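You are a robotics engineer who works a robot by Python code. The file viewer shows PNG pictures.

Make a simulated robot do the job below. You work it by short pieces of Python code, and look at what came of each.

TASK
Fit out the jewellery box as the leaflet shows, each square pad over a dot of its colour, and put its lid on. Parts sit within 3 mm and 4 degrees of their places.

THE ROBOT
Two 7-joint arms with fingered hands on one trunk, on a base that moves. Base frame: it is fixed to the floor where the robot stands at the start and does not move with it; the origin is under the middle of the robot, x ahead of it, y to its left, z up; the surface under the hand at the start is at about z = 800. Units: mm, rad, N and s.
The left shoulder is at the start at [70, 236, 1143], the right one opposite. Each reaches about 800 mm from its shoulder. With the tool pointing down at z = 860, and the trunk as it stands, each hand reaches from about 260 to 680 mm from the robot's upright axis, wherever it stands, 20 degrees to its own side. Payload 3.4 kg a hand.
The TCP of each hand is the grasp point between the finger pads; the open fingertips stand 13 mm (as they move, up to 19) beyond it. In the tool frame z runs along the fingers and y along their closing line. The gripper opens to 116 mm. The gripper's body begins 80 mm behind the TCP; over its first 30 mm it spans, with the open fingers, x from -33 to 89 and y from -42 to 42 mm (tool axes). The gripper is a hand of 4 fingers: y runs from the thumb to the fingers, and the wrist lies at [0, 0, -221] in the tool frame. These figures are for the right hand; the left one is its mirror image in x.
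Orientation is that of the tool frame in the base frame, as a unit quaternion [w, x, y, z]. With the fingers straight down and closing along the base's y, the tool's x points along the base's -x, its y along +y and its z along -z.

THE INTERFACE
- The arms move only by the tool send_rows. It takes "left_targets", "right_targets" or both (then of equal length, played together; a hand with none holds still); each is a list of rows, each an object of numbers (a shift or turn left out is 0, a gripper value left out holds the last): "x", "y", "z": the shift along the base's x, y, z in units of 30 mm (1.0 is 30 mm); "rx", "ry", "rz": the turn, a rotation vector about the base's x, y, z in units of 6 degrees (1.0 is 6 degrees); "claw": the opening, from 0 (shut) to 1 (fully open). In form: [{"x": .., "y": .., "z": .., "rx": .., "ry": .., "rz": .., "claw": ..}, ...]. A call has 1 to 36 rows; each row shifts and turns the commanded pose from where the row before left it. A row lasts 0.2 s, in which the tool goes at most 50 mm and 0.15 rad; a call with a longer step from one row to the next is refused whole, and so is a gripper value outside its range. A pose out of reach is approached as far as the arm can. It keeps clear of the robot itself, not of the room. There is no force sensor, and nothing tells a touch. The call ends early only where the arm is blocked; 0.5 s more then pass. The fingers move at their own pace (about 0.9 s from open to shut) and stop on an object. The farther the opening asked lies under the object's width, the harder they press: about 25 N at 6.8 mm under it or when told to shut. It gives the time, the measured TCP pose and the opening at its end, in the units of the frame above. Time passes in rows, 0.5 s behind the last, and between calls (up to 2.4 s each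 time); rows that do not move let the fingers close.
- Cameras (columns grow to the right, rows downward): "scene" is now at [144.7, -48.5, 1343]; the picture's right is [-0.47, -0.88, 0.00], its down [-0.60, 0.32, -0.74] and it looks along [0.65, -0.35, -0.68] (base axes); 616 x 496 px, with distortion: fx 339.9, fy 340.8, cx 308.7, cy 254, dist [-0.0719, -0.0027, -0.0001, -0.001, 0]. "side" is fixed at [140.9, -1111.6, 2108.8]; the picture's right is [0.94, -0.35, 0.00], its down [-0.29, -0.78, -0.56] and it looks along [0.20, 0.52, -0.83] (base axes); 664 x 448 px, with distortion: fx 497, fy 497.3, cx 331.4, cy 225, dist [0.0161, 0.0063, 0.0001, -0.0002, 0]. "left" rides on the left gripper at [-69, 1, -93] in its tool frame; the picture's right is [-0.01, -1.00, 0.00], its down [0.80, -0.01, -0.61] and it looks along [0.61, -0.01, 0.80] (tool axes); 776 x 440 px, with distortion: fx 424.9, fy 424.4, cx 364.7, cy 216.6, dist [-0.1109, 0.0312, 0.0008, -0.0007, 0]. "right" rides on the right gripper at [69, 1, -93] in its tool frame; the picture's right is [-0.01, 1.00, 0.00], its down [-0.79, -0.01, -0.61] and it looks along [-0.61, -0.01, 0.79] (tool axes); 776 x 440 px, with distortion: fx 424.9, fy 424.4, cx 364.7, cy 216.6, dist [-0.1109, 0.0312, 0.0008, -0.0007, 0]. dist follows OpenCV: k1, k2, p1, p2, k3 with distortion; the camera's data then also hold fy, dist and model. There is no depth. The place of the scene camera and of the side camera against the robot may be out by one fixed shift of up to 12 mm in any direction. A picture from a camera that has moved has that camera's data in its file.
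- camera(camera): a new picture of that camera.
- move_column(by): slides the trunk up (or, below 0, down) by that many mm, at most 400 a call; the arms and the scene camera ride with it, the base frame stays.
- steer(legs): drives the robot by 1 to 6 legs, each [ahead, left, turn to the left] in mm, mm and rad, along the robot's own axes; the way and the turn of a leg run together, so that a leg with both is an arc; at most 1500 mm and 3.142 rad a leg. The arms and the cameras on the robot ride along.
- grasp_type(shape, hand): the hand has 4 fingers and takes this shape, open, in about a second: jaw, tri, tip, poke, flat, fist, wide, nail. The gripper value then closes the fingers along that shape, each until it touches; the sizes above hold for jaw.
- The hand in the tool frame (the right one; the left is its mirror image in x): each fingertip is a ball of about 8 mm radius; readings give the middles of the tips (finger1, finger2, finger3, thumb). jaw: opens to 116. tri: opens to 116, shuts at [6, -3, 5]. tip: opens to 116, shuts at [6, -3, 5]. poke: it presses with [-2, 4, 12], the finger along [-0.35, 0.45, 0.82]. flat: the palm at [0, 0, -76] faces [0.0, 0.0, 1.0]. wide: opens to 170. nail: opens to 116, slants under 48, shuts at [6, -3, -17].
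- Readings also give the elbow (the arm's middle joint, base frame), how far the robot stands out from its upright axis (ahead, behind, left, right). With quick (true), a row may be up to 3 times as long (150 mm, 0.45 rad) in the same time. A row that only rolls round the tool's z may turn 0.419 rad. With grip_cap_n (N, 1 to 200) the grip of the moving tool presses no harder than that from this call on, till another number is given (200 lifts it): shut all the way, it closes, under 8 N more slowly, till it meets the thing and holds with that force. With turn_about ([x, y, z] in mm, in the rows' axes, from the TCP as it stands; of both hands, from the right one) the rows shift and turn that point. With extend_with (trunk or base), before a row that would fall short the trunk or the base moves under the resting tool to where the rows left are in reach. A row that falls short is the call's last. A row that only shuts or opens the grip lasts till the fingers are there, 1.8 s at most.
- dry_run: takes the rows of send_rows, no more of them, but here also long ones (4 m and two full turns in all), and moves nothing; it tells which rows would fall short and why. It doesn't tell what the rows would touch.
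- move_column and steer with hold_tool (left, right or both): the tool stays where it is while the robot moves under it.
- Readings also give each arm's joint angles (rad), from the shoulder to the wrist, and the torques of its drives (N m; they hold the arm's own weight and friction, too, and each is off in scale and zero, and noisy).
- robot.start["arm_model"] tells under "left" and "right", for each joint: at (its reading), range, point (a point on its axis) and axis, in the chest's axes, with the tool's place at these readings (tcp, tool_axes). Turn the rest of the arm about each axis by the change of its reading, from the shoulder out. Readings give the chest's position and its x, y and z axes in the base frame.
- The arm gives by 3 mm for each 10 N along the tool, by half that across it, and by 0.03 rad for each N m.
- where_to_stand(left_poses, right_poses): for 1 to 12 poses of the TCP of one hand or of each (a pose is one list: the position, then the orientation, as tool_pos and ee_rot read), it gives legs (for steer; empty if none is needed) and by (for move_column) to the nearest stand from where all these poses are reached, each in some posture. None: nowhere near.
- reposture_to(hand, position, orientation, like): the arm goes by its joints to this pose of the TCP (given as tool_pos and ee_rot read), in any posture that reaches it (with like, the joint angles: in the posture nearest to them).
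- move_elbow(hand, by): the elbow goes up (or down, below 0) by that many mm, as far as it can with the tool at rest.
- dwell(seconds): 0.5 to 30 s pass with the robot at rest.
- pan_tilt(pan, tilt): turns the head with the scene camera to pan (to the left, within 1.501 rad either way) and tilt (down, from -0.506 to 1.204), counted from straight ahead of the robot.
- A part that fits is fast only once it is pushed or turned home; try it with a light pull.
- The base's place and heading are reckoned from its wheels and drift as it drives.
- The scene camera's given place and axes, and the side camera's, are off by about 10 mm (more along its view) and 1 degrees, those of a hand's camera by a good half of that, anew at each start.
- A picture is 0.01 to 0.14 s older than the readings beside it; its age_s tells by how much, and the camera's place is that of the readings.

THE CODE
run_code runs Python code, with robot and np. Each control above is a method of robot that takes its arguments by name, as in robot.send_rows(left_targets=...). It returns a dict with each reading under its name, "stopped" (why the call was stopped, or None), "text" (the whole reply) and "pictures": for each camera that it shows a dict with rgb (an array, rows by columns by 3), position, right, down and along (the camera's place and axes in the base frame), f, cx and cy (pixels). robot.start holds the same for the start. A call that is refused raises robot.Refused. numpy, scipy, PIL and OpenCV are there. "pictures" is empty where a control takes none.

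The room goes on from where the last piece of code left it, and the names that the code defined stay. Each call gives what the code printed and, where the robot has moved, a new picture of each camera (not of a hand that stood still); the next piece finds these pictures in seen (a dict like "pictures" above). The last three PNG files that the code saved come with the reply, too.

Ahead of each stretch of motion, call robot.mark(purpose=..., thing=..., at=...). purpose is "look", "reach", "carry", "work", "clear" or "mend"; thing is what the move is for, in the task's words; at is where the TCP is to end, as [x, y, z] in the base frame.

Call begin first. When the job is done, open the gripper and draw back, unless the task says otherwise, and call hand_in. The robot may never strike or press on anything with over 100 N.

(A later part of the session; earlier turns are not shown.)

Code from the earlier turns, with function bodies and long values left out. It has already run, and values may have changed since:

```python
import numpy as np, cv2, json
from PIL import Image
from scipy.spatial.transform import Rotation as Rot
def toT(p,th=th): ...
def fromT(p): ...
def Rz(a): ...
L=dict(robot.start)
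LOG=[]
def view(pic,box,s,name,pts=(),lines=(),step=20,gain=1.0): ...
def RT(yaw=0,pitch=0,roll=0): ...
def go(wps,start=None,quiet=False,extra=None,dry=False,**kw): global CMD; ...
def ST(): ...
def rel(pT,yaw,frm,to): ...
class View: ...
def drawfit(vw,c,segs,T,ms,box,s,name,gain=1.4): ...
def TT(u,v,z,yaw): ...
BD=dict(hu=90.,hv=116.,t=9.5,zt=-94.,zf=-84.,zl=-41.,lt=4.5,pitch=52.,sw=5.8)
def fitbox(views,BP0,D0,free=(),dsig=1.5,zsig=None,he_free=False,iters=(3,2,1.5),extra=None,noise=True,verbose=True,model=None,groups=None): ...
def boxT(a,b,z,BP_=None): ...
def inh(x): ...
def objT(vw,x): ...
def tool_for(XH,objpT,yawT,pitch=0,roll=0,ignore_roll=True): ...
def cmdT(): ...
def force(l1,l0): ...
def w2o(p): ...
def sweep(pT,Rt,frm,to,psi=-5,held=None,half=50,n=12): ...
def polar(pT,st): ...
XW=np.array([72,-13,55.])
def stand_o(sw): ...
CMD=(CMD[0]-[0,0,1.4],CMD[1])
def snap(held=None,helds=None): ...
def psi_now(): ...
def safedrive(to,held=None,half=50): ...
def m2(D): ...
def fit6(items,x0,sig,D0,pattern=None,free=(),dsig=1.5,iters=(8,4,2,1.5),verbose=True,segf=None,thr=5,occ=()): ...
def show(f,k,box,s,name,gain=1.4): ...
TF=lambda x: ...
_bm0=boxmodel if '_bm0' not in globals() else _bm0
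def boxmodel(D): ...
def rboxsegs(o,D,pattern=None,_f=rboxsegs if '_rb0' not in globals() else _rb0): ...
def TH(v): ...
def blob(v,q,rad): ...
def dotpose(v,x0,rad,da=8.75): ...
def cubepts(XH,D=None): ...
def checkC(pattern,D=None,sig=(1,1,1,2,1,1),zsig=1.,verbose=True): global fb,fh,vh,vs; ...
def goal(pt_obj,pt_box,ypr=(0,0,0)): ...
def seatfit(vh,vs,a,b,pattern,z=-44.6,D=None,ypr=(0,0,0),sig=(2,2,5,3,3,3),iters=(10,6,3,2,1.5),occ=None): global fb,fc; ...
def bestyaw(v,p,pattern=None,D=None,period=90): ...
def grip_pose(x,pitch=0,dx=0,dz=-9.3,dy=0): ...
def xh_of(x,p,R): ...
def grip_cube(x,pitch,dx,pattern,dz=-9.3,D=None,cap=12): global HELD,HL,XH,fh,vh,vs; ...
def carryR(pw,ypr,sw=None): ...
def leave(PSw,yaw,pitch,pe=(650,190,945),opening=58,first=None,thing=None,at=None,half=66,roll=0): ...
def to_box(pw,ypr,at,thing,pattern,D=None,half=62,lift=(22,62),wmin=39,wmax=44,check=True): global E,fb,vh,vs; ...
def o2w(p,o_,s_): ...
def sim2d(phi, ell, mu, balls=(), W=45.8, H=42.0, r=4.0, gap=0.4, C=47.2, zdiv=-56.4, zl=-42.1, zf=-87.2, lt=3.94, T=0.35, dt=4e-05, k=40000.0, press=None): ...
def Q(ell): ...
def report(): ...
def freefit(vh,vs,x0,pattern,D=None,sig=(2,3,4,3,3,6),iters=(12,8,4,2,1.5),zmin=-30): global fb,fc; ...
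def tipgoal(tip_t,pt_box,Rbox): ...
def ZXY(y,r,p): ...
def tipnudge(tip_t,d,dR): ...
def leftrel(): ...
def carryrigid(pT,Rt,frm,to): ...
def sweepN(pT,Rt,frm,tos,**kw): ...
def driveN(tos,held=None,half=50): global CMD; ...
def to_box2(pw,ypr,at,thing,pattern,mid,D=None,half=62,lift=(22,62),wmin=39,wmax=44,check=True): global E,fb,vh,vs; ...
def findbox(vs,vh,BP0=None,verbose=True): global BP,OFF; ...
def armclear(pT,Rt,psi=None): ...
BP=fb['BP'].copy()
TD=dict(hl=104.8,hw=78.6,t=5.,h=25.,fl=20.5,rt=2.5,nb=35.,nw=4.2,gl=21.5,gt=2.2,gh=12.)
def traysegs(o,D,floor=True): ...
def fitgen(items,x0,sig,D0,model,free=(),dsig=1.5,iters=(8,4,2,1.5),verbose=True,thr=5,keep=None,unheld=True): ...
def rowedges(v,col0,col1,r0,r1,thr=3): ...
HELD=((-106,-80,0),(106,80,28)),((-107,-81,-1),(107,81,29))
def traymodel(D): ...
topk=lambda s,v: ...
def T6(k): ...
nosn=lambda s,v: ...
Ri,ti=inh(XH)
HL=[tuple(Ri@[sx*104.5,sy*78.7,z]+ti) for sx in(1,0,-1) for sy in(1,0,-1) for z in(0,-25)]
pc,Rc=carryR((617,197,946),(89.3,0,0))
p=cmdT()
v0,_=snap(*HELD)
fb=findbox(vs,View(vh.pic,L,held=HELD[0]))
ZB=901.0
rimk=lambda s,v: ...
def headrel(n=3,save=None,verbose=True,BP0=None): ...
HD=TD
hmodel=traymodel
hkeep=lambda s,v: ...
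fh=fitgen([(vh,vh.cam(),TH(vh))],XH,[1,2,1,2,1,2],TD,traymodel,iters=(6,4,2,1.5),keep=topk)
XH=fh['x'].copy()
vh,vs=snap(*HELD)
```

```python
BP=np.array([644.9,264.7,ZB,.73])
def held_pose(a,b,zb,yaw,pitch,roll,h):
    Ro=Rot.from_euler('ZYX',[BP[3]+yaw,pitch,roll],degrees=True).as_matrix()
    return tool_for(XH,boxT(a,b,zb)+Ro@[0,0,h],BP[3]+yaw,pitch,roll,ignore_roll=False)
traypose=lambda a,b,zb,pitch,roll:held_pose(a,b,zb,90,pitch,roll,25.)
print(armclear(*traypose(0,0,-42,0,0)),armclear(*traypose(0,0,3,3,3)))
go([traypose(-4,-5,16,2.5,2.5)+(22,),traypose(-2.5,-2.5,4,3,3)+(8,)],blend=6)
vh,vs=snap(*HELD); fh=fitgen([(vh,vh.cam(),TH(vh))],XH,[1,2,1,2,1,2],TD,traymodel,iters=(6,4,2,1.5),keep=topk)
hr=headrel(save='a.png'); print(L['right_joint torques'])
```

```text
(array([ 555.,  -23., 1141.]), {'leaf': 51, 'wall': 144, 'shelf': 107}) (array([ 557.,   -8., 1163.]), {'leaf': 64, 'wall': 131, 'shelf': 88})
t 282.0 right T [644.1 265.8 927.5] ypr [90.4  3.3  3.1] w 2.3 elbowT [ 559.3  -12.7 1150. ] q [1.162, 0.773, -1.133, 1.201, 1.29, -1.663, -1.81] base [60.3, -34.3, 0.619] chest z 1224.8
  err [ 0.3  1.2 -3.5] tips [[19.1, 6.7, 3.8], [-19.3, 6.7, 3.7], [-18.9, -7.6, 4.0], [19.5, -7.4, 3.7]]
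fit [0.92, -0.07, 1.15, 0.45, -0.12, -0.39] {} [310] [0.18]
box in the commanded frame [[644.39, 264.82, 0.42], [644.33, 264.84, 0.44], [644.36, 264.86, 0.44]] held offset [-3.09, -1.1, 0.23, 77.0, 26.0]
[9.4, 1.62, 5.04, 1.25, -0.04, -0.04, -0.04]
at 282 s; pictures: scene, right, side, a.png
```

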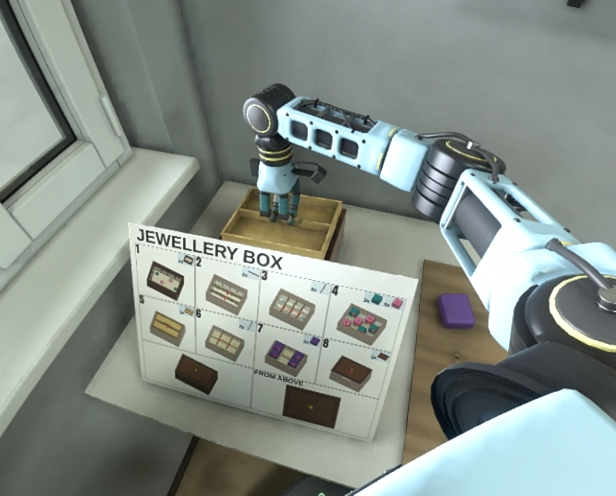

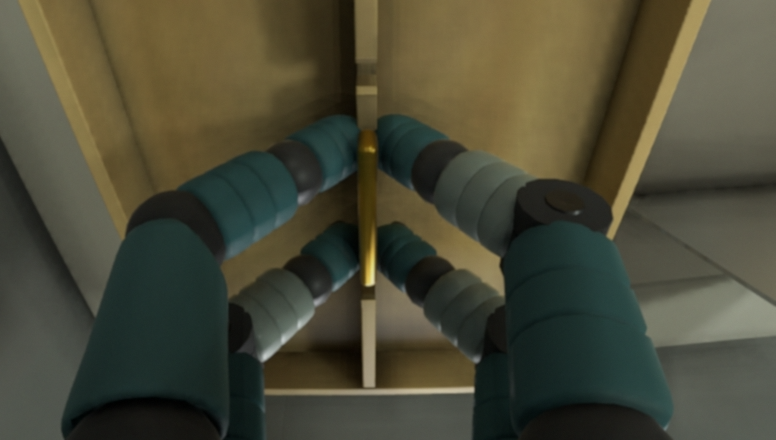

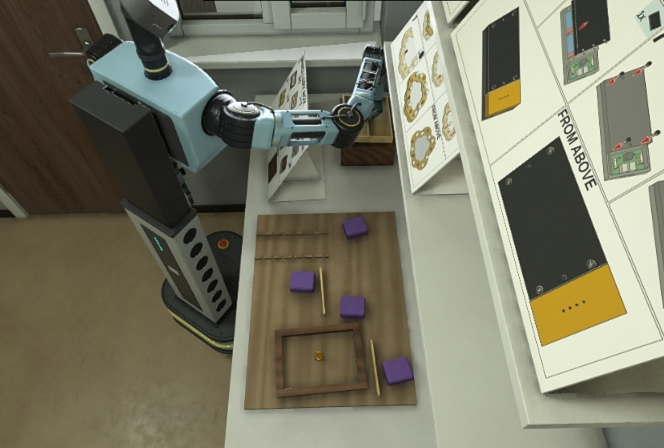

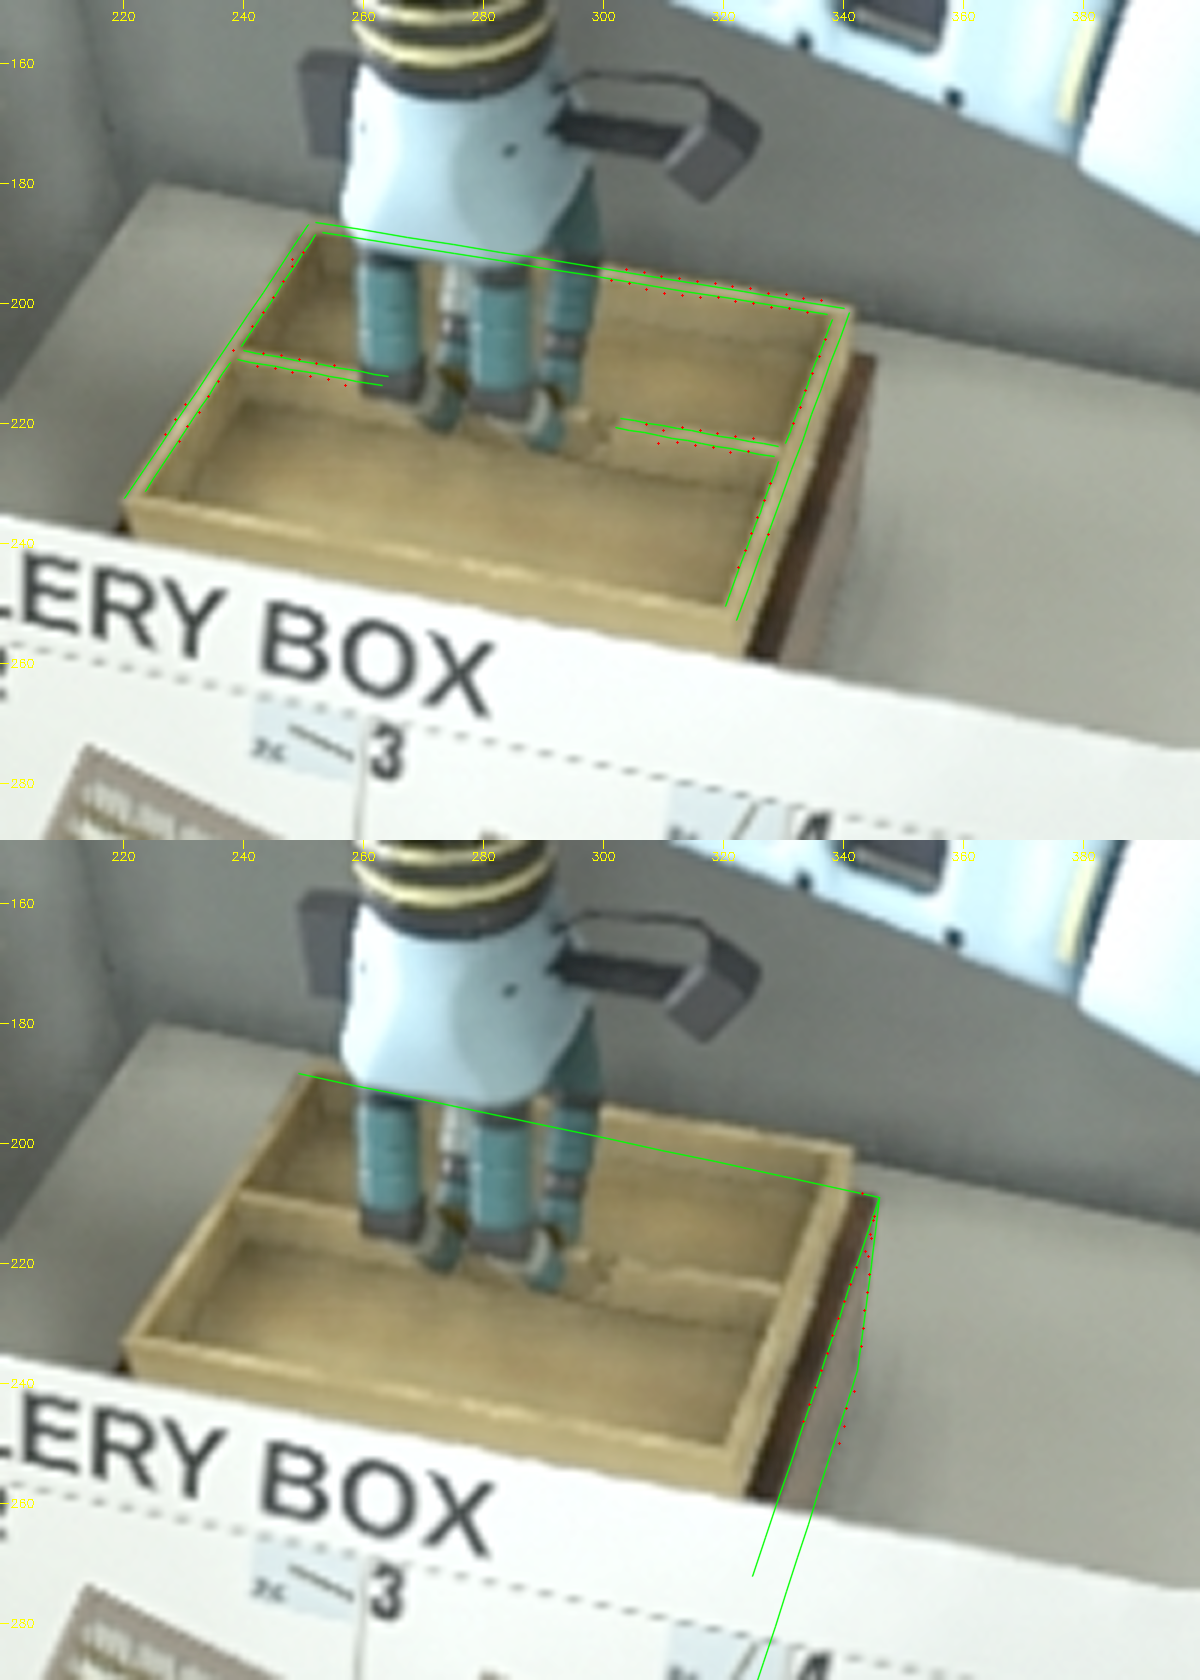

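```python
XH=fh['x'].copy(); BP=np.array([644.7,264.7,ZB,.66])
go([traypose(.5,.7,3.5,3,3)+(3,),traypose(.4,.6,-3,2,2)+(4,),traypose(.2,.3,-10,.3,.3)+(5,)],blend=.6,w=.02)
vh,vs=snap(*HELD); fh=fitgen([(vh,vh.cam(),TH(vh))],XH,[1,2,1,2,1,2],TD,traymodel,iters=(6,4,2,1.5),keep=topk)
print(L['right_joint torques'],force(LOG[-1],LOG[-2]))
view(vs.pic,(200,160,380,280),6,'b.png',gain=1.4);
```

```text
t 283.8 right T [646.  267.5 914.4] ypr [90.2  1.   0.4] w 2.3 elbowT [ 561.6  -21.6 1146. ] q [1.122, 0.805, -1.136, 1.269, 1.251, -1.59, -1.772] base [60.3, -34.3, 0.619] chest z 1224.8
  err [ 1.   1.5 -2.7] tips [[19.1, 6.7, 3.8], [-19.3, 6.7, 3.7], [-18.9, -7.6, 4.0], [19.5, -7.4, 3.7]]
fit [0.95, -0.08, 1.14, 0.48, -0.02, -0.23] {} [310] [0.2]
[9.4, 1.89, 5.33, 1.12, -0.13, 0.01, 0.08] (array([ 0.1,  0.6, -0.1]), [-0.23, 0.04, 0.14])
at 284 s; pictures: scene, right, side, b.png
```

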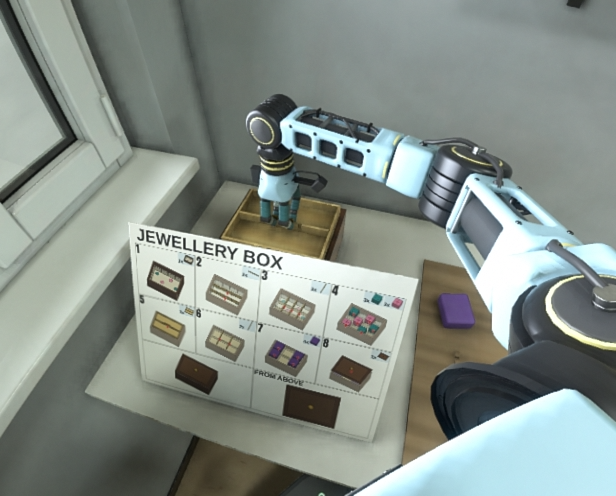

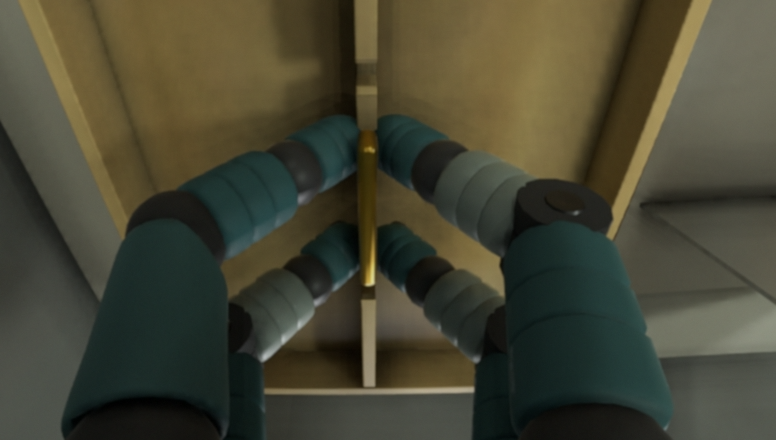

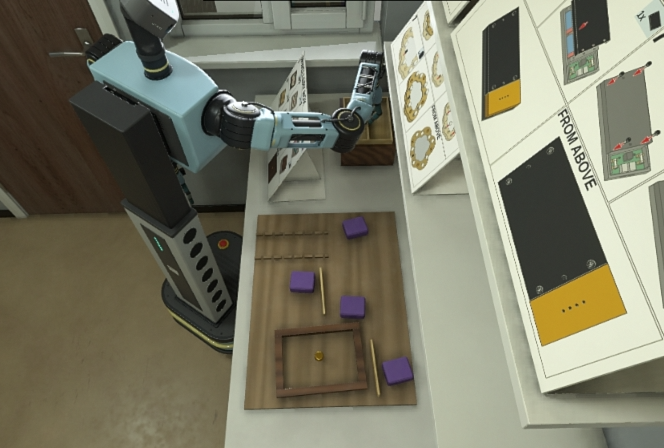

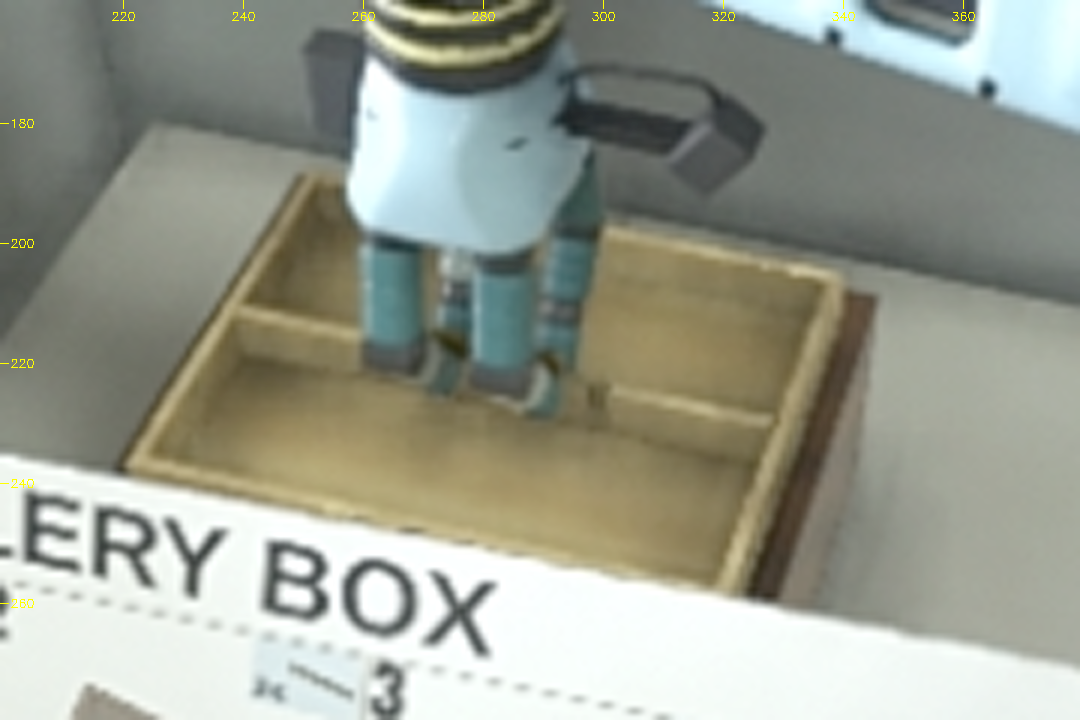

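```python
XH=fh['x'].copy()
go([traypose(0,0,-14,0,-.1)+(6,),traypose(0,0,-35,0,-.1)+(8,)],blend=1,w=.02)
def checkT():
    global fb,fh,vh,vs
    vh,vs=snap(*HELD); fb=fitbox([vs,vh],BP,BD,iters=(6,3,2,1.5),zsig=1.5)
    fh=fitgen([(vh,fb['cams'][1],TH(vh))],XH,[1,2,1,2,1,2],TD,traymodel,iters=(6,4,2,1.5),keep=topk)
    Ro,to=objT(vh,fh['x']); Rb,tb=TT(*fb['BP']); print('top',(Rb.T@(to-tb)).round(2).tolist(),'ypr',Rot.from_matrix(Rb.T@Ro).as_euler('ZYX',degrees=True).round(2).tolist(),L['right_joint torques'])
checkT()
drawfit(vh,fb['cams'][1],fb['S'][:8]+fb['S'][28:32],TT(*fb['BP']),fb['MS'][1],(0,0,776,440),2,'a.png',1.6);
```

```text
t 285.4 right T [643.4 267.  890. ] ypr [90.2  0.4 -0.3] w 2.2 elbowT [ 557.2  -25.4 1135.2] q [1.077, 0.799, -1.145, 1.262, 1.225, -1.525, -1.77] base [60.3, -34.3, 0.619] chest z 1224.8
  err [-1.2  1.4 -2.1] tips [[19.1, 6.7, 3.8], [-19.3, 6.7, 3.7], [-18.9, -7.6, 4.0], [18.8, -8.1, 4.5]]
box [[644.37, 264.41, 900.56, 0.52]] {} n [56, 253] mad [0.14, 0.19]
fit [1.04, -0.06, 1.21, 0.51, -0.11, -0.22] {} [305] [0.23]
top [0.27, 0.19, -9.62] ypr [90.12, 0.2, -0.49] [8.97, 2.7, 5.38, 1.86, 0.0, 0.09, 0.02]
at 285 s; pictures: scene, right, side, a.png
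```

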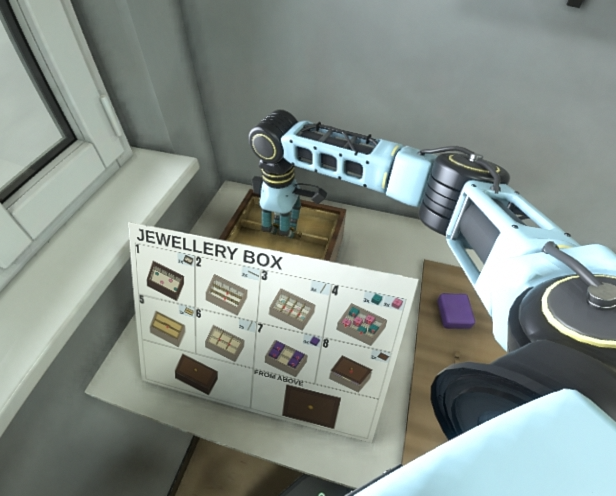

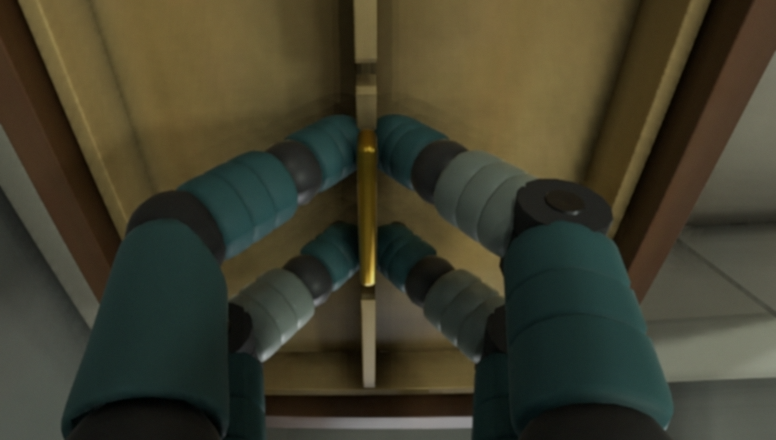

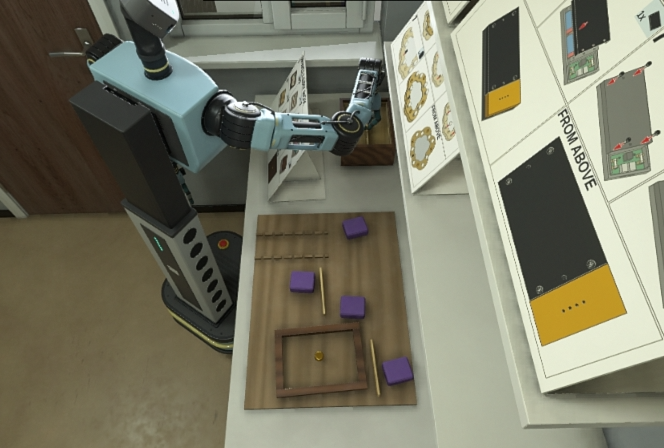

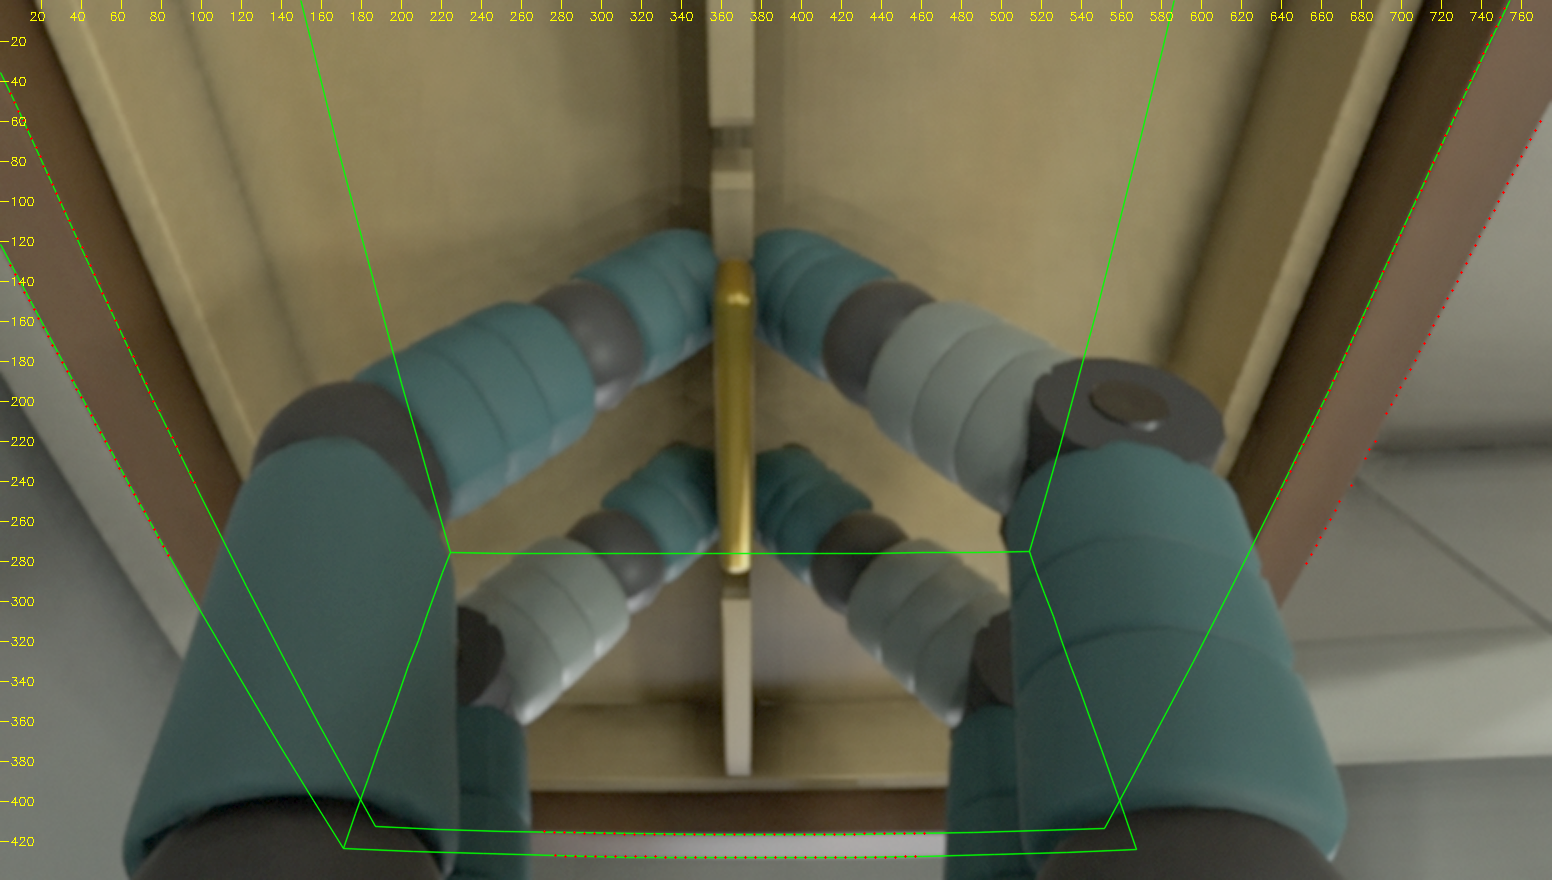

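```python
import inspect, time
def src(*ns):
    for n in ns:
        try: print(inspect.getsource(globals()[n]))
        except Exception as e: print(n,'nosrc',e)
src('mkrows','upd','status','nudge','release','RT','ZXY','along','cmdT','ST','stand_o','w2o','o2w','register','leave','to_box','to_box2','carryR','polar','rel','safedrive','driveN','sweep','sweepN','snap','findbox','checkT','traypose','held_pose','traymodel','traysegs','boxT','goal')
```

```text
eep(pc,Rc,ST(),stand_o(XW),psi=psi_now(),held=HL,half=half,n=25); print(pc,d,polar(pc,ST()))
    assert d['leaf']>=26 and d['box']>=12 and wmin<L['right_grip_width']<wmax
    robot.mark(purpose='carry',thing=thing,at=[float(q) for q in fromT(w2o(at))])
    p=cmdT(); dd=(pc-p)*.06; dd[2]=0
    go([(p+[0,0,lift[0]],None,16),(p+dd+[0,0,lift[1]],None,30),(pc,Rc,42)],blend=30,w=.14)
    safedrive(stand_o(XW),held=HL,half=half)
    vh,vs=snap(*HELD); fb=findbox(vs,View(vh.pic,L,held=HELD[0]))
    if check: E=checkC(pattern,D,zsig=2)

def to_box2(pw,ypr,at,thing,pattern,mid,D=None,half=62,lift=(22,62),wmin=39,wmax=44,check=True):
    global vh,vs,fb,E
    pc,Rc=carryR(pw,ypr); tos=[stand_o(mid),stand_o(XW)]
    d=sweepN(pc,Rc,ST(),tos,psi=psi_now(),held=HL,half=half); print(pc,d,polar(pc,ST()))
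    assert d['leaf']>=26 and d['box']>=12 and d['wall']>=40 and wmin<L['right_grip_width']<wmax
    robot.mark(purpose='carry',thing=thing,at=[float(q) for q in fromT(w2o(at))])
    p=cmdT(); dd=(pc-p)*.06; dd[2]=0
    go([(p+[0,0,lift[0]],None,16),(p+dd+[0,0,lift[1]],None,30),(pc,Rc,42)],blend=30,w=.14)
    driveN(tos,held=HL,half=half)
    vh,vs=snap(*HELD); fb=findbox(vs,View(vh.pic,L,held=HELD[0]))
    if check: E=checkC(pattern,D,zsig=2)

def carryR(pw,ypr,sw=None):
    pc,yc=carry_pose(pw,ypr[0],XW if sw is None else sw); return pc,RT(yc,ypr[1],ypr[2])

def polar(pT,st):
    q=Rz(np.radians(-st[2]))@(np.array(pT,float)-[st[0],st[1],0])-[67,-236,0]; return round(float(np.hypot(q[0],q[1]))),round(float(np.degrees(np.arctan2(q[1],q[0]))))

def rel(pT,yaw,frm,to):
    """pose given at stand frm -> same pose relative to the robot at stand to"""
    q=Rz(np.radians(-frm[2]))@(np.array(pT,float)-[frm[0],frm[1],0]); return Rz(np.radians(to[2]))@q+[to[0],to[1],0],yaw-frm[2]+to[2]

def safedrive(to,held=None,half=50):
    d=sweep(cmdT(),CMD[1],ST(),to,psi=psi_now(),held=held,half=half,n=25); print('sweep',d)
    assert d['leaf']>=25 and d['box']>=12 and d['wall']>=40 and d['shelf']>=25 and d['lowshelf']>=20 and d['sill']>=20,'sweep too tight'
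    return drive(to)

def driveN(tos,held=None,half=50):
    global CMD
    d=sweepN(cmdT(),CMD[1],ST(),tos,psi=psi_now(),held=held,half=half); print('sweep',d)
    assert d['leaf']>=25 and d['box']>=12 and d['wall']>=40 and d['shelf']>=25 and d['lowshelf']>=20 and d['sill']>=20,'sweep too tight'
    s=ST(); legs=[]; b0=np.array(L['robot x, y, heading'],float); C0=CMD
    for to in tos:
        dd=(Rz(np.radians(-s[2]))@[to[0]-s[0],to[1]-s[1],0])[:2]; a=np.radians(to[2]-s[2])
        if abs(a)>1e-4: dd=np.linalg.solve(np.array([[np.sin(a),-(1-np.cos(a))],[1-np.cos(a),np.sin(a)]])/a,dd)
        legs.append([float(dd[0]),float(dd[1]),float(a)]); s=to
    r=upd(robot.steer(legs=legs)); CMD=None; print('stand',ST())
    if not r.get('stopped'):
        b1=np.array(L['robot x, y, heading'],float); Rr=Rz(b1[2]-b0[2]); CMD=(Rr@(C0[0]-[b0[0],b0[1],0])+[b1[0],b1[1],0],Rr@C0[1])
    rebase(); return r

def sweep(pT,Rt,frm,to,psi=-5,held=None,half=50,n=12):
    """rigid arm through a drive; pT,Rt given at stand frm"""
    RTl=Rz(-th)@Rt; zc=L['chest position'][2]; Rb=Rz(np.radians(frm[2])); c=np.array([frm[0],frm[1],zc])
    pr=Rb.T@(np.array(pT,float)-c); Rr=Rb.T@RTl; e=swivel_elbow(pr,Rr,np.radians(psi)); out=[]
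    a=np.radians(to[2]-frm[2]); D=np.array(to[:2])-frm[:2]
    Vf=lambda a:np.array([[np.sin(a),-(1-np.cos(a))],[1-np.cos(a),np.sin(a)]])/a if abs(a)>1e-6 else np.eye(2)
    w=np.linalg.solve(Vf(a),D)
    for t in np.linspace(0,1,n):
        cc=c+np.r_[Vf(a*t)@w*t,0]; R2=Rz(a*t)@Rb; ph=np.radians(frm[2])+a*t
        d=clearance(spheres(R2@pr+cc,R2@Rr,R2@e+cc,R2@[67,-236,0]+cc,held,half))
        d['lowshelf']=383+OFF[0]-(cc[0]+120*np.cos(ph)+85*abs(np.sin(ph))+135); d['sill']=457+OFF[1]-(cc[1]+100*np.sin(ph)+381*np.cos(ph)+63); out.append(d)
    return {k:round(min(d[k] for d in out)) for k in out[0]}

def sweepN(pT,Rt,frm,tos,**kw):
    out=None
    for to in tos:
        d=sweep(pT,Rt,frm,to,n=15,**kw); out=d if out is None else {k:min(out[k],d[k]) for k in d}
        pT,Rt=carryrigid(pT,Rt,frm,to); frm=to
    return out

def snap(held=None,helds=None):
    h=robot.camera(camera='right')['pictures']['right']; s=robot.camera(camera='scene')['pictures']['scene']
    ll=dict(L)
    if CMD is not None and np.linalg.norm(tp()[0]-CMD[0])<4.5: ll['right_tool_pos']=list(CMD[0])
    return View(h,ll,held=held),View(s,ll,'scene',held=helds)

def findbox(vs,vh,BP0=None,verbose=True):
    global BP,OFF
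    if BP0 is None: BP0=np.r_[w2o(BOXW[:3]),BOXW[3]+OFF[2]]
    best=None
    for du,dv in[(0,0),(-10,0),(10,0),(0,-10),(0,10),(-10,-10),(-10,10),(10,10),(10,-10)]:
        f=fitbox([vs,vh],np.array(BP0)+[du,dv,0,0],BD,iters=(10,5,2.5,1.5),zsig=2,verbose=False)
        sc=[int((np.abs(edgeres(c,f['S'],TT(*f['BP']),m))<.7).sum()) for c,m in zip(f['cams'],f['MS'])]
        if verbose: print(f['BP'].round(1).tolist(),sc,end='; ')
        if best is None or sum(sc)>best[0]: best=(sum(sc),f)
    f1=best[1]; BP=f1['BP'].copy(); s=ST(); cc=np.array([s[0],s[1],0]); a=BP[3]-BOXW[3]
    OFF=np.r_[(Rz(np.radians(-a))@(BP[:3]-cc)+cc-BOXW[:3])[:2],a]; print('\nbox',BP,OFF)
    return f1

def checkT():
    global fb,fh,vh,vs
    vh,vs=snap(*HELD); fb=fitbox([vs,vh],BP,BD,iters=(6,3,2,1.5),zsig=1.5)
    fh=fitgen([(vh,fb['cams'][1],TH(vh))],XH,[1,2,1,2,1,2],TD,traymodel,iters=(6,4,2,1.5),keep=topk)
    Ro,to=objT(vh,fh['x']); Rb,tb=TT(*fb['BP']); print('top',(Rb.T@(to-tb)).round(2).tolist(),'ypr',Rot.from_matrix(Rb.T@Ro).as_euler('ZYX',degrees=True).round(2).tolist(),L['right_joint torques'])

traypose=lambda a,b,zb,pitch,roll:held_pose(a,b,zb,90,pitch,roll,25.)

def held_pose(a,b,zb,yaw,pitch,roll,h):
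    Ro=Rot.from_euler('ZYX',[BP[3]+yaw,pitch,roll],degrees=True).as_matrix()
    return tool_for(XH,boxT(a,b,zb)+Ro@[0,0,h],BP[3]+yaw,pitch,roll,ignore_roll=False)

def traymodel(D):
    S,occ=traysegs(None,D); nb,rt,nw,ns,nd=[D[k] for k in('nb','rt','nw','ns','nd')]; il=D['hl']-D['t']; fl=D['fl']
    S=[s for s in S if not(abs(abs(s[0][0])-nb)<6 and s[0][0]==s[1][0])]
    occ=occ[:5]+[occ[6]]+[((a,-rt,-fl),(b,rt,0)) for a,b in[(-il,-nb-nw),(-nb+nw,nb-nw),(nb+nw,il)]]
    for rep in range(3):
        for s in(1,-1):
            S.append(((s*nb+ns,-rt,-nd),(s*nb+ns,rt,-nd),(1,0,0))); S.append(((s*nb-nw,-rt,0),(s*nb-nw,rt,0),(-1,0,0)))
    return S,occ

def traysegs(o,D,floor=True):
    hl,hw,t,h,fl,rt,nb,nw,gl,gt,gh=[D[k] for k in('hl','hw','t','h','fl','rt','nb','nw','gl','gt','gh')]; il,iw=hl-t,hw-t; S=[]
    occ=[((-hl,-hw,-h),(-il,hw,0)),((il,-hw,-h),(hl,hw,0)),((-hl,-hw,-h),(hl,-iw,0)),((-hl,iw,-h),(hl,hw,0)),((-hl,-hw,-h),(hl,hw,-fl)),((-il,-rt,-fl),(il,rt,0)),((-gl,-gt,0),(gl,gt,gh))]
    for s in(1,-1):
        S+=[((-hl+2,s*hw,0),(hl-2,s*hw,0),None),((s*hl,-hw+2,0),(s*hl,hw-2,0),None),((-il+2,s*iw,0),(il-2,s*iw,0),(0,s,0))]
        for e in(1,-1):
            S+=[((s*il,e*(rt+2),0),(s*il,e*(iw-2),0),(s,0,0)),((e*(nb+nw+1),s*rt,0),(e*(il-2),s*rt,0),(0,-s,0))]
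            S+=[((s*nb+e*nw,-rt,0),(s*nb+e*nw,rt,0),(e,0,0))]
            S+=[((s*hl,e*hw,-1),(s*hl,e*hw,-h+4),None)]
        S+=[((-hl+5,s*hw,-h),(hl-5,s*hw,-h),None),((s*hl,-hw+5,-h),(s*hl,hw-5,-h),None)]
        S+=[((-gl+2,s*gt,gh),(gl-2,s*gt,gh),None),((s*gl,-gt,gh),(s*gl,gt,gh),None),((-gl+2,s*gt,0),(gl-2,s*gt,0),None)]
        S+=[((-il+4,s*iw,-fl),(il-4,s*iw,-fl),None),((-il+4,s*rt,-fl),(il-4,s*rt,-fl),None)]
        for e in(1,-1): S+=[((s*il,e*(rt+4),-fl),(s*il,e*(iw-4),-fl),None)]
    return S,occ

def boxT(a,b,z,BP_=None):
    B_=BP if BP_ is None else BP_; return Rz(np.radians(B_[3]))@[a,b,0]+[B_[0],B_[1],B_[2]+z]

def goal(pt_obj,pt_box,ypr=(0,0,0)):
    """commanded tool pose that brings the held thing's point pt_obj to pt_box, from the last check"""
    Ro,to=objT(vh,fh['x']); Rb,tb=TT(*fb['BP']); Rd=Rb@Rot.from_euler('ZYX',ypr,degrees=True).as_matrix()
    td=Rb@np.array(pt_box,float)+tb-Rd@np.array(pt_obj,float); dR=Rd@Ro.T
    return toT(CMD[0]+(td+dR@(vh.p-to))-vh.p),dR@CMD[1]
at 285 s; pictures: none, as the robot has not moved
```

```python
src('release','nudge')
t0=np.array(L['right_joint torques'])
go([traypose(0,0,-43.5,0,.2)],v=5)
print(np.array(L['right_joint torques'])-t0)
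checkT()
```

```text
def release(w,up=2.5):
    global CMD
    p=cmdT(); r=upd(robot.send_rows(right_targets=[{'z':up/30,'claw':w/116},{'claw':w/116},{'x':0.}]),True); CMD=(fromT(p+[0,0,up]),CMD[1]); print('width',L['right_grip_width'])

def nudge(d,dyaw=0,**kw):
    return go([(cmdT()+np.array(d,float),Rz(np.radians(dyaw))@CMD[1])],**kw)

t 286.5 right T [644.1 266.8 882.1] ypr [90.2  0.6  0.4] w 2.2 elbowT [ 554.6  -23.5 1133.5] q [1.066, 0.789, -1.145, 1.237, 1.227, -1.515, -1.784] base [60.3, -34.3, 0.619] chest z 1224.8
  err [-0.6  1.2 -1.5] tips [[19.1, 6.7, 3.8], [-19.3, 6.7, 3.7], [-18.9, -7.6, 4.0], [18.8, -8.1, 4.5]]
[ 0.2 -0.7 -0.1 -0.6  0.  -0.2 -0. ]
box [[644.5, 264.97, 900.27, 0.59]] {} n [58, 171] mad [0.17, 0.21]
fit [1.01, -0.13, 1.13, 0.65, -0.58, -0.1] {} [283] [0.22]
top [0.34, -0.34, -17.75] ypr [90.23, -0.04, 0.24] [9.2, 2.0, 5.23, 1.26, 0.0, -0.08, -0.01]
at 286 s; pictures: scene, right, side
```

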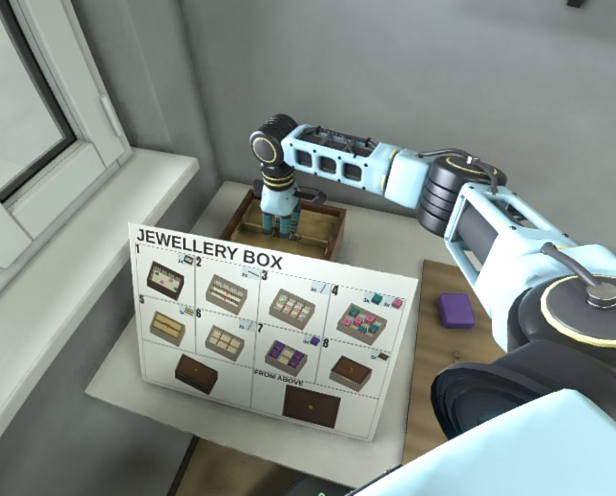

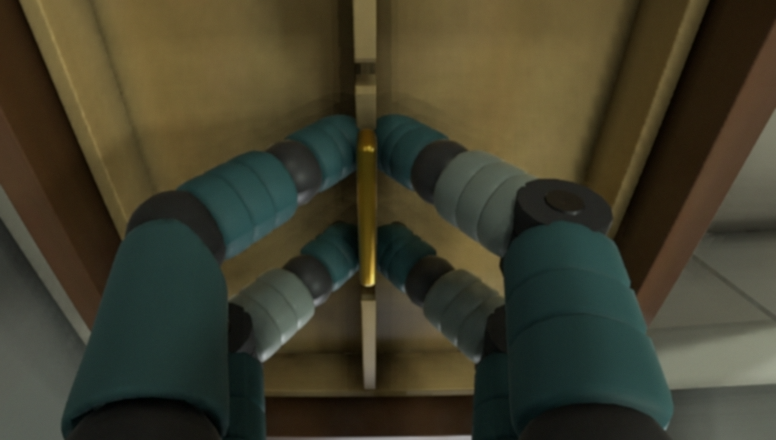

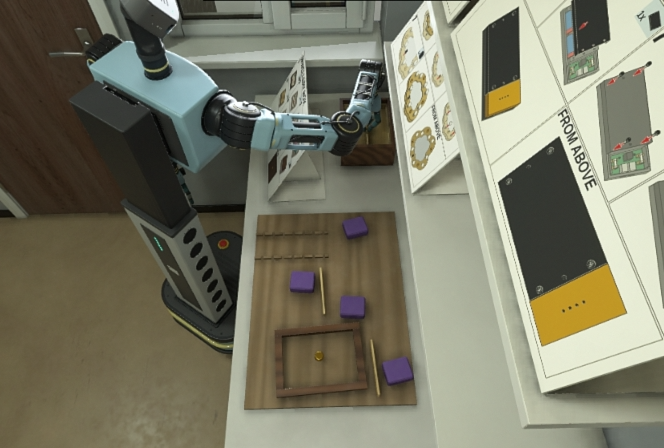

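```python
for l in LOG[-6:]:
    l=l if isinstance(l,dict) else l[-1]
    print(toT(np.array(l['right_tool_pos'])).round(1), l['right_joint torques'], l['right_grip_width'])
print(cmdT())
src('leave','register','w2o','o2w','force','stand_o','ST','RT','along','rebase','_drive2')
```

```text
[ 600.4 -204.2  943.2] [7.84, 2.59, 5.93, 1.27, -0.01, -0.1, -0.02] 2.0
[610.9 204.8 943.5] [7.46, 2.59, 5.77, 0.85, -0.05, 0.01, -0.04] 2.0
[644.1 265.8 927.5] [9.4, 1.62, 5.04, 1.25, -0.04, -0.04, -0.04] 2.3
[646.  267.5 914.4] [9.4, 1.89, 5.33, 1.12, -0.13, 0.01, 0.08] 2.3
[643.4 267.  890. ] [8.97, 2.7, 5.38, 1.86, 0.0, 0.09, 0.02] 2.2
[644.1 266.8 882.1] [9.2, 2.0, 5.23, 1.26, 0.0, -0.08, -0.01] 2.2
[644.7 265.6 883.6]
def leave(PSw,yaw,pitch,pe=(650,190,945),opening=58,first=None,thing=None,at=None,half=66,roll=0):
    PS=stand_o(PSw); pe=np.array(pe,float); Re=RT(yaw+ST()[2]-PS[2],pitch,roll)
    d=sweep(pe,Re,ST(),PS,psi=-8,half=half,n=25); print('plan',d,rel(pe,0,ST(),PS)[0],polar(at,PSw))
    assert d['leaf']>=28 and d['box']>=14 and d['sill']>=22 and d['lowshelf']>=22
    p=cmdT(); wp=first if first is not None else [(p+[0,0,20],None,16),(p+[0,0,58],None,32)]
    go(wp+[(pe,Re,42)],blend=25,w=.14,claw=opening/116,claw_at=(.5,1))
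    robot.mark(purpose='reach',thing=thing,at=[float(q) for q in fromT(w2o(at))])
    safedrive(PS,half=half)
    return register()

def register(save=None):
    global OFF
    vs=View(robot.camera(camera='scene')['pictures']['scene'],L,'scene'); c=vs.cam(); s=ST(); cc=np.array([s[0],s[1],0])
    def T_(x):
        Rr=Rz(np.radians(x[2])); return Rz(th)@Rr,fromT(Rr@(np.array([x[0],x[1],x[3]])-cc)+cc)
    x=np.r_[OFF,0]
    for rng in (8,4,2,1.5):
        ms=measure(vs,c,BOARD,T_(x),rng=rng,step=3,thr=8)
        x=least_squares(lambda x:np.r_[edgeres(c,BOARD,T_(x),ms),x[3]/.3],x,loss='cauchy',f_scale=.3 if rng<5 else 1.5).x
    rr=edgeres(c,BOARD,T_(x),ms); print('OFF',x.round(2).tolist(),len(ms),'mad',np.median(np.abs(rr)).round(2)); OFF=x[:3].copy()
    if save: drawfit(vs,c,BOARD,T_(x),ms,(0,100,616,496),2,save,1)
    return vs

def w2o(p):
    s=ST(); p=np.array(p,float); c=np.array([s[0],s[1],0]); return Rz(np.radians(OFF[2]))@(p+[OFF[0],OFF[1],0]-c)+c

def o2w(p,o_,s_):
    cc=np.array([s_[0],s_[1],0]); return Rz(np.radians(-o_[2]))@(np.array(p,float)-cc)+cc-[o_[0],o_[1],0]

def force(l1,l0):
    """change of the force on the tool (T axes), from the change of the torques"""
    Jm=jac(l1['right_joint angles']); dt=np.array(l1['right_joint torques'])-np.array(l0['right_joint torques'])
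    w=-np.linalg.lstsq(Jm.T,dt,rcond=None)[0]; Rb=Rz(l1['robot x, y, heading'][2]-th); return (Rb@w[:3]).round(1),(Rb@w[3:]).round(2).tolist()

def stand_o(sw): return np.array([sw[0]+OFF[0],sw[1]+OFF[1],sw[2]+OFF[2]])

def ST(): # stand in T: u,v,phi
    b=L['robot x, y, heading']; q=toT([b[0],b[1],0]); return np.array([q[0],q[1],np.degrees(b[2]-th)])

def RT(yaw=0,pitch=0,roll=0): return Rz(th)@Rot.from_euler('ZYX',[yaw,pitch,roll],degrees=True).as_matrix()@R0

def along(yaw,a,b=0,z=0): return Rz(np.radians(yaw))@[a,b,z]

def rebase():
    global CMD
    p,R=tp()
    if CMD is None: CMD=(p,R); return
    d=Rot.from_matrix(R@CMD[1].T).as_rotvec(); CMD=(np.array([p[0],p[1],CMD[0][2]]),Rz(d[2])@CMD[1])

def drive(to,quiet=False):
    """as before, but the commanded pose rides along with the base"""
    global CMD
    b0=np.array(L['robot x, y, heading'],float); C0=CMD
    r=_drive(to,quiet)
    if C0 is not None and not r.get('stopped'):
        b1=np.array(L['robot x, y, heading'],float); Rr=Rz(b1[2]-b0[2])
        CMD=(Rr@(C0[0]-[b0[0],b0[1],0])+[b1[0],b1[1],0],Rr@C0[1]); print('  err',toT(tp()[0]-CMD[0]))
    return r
at 286 s; pictures: none, as the robot has not moved
```

```python
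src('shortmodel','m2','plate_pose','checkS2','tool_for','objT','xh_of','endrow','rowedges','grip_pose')
T1=np.array([496,-351.7,829.]); T2=np.array([631.3,-575.3,829.])
pic=seen['side']; view(pic,(240,195,430,420),4,'a.png',gain=1.2);
```

```text
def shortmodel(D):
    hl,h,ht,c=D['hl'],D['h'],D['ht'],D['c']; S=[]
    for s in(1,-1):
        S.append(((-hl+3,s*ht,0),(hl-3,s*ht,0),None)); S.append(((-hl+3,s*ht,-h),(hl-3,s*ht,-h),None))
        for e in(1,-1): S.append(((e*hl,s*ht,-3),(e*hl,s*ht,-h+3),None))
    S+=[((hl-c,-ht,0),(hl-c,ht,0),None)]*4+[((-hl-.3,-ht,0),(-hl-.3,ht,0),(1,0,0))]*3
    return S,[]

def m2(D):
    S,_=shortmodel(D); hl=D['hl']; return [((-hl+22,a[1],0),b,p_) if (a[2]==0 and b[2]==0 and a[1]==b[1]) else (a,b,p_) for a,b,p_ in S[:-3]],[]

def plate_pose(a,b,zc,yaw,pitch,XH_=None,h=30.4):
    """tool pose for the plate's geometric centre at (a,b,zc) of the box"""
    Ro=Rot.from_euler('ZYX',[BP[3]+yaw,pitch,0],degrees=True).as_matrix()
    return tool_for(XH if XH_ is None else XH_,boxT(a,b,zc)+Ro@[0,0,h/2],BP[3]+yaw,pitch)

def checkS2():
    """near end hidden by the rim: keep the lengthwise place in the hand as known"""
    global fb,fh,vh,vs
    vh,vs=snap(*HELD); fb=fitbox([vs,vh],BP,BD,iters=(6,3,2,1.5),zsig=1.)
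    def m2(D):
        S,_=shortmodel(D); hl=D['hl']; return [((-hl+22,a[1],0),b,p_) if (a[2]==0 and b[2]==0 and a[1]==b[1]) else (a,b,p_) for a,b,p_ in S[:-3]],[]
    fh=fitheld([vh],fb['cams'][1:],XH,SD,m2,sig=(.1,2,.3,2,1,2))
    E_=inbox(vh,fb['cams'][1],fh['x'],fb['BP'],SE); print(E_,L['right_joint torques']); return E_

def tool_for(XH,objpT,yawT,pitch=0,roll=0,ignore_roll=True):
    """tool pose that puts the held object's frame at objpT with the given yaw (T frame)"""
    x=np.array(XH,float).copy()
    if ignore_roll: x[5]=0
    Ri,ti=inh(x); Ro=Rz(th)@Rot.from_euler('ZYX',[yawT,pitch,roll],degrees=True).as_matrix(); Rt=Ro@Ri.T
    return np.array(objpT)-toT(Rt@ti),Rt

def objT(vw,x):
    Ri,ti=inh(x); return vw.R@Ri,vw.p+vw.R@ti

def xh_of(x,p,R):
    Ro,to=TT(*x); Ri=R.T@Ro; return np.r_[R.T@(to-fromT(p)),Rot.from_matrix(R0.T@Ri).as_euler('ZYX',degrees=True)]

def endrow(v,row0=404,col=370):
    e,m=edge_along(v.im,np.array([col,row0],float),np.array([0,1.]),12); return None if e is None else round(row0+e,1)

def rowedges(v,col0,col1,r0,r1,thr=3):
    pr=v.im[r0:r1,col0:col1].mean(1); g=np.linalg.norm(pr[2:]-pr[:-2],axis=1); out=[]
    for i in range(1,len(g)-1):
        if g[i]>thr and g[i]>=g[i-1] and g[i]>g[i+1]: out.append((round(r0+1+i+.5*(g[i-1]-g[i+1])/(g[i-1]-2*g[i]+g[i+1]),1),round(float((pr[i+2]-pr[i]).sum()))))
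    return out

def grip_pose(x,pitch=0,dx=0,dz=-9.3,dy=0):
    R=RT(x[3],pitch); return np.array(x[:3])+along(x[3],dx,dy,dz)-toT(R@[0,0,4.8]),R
at 286 s; pictures: a.png
```

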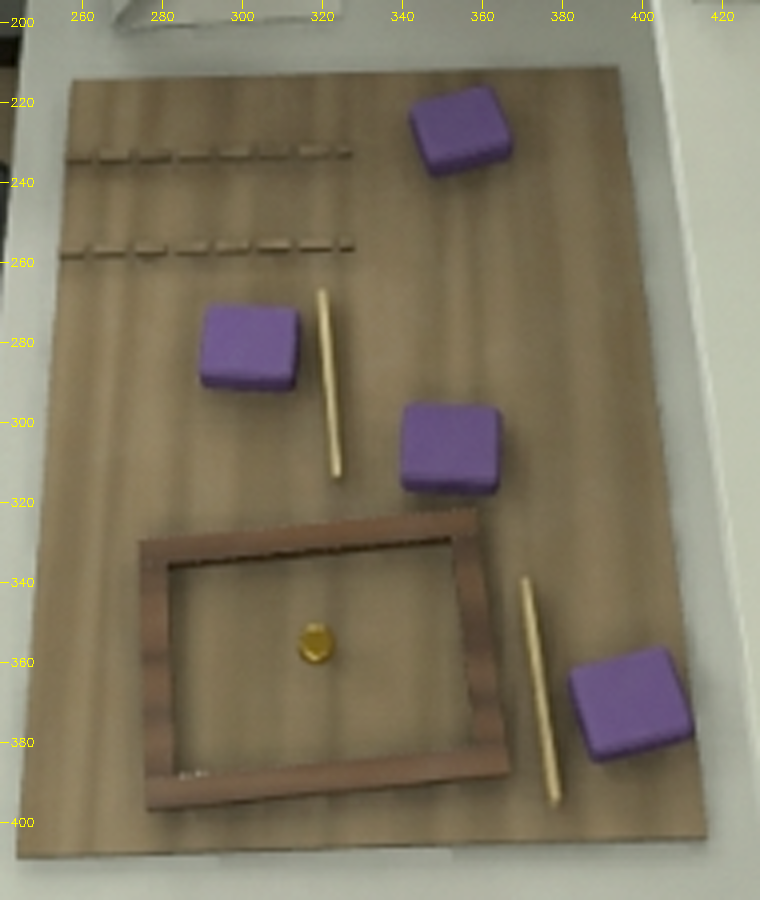

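```python
_bm1=boxmodel
BD.update(ta=0.3,tb=-0.3,tz=-17.5,ty=0.2)
TDIV=[]; TPADS=[]
def boxmodel(D):
    S0,occ=_bm0(D); S=[s for s in S0 if not(-90<s[0][2]<-20)]
    hl,hw,t,fl,rt,nb,nw,ns,nd=[TD[k] for k in('hl','hw','t','fl','rt','nb','nw','ns','nd')]; il,iw=hl-t,hw-t
    Rt_=Rz(np.radians(D['ty'])); o=np.array([D['ta'],D['tb'],D['tz']]); P=lambda a,b,z=0:tuple(Rt_@[a,b,z]+o)
    for s in(1,-1):
        for b0,b1 in[(-il+2,-nb-6),(-nb+6,nb-6),(nb+6,il-2)]:
            S.append((P(s*iw,b0),P(s*iw,b1),(s,0,0)))
            S.append((P(s*hw,b0),P(s*hw,b1),(-s,0,0)))
        for e in(1,-1):
            S.append((P(e*(rt+2),s*il),P(e*(iw-2),s*il),(0,s,0)))
            S.append((P(e*2,s*hl),P(e*(hw-2),s*hl),(0,-s,0)))
            S.append((P(s*rt,e*(nb+nw+1)),P(s*rt,e*(il-2)),(-s,0,0)))
            if e not in TDIV: S.append((P(-rt,e*nb+s*nw),P(rt,e*nb+s*nw),(0,s,0)))
    z=D['tz']; occ=occ[:5]+[((-2.4,-23.5,z),(2.4,23.5,z+10))]
    for a,b in TPADS: occ.append(((a-34,b-27.5,z-19),(a+34,b+27.5,z+3)))
    return S,occ
fb=fitbox([vs,vh],BP,BD,iters=(3,2,1.5),zsig=1.5,free=('ta','tb','tz','ty'))
def plan_stand(target,yaw,pitch=0,pes=((650,190,945),),grid=None,half=66,rng=(330,520),dmin=-25,roll=0,top=6):
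    out=[]
    for sw in grid:
        d_,a_=polar(target,sw)
        if not(rng[0]<=d_<=rng[1] and a_>=dmin): continue
        PS=stand_o(sw)
        for pe in pes:
            Re=RT(yaw+ST()[2]-PS[2],pitch,roll); d=sweep(np.array(pe,float),Re,ST(),PS,psi=-8,half=half,n=13)
            if d['leaf']>=29 and d['box']>=15 and d['sill']>=23 and d['lowshelf']>=23 and d['wall']>=42:
                pa=rel(np.array(pe,float),0,ST(),PS)[0]
                out.append((round(float(np.hypot(*(PS-ST())[:2])+5*abs(PS[2]-ST()[2])+np.linalg.norm((pa-w2o(target))[:2]))),list(sw),pe,d,pa.round().tolist(),(d_,a_)))
    out.sort(key=lambda x:x[0])
    for o in out[:top]: print(o)
    return out
G=[(u,v,p) for u in(-60,-30,0,25,50) for v in(-140,-110,-80,-50) for p in(0,5,10,15,20)]
o=plan_stand(T1,-86.6,pes=((650,190,945),(660,205,945)),grid=G,half=55)
```

```text
box [[644.47, 265.03, 900.28, 0.57]] {'ta': np.float64(0.3), 'tb': np.float64(-0.41), 'tz': np.float64(-17.69), 'ty': np.float64(0.11)} n [62, 177] mad [0.1, 0.16]
(356, [0, -50, 5], (650, 190, 945), {'leaf': 101, 'wall': 126, 'shelf': 66, 'box': 32, 'lowshelf': 41, 'sill': 49}, [530.0, -353.0, 945.0], (415, -15))
(357, [0, -50, 10], (650, 190, 945), {'leaf': 103, 'wall': 128, 'shelf': 66, 'box': 32, 'lowshelf': 41, 'sill': 50}, [555.0, -305.0, 945.0], (397, -22))
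(357, [25, -50, 5], (650, 190, 945), {'leaf': 101, 'wall': 119, 'shelf': 66, 'box': 32, 'lowshelf': 40, 'sill': 47}, [555.0, -353.0, 945.0], (390, -16))
(358, [25, -50, 10], (650, 190, 945), {'leaf': 103, 'wall': 120, 'shelf': 66, 'box': 32, 'lowshelf': 41, 'sill': 49}, [580.0, -305.0, 945.0], (373, -23))
(361, [-30, -80, 10], (650, 190, 945), {'leaf': 103, 'wall': 133, 'shelf': 66, 'box': 32, 'lowshelf': 41, 'sill': 76}, [525.0, -335.0, 945.0], (422, -17))
(361, [-30, -50, 10], (650, 190, 945), {'leaf': 103, 'wall': 135, 'shelf': 66, 'box': 32, 'lowshelf': 41, 'sill': 51}, [525.0, -305.0, 945.0], (427, -21))
at 286 s; pictures: none, as the robot has not moved
```

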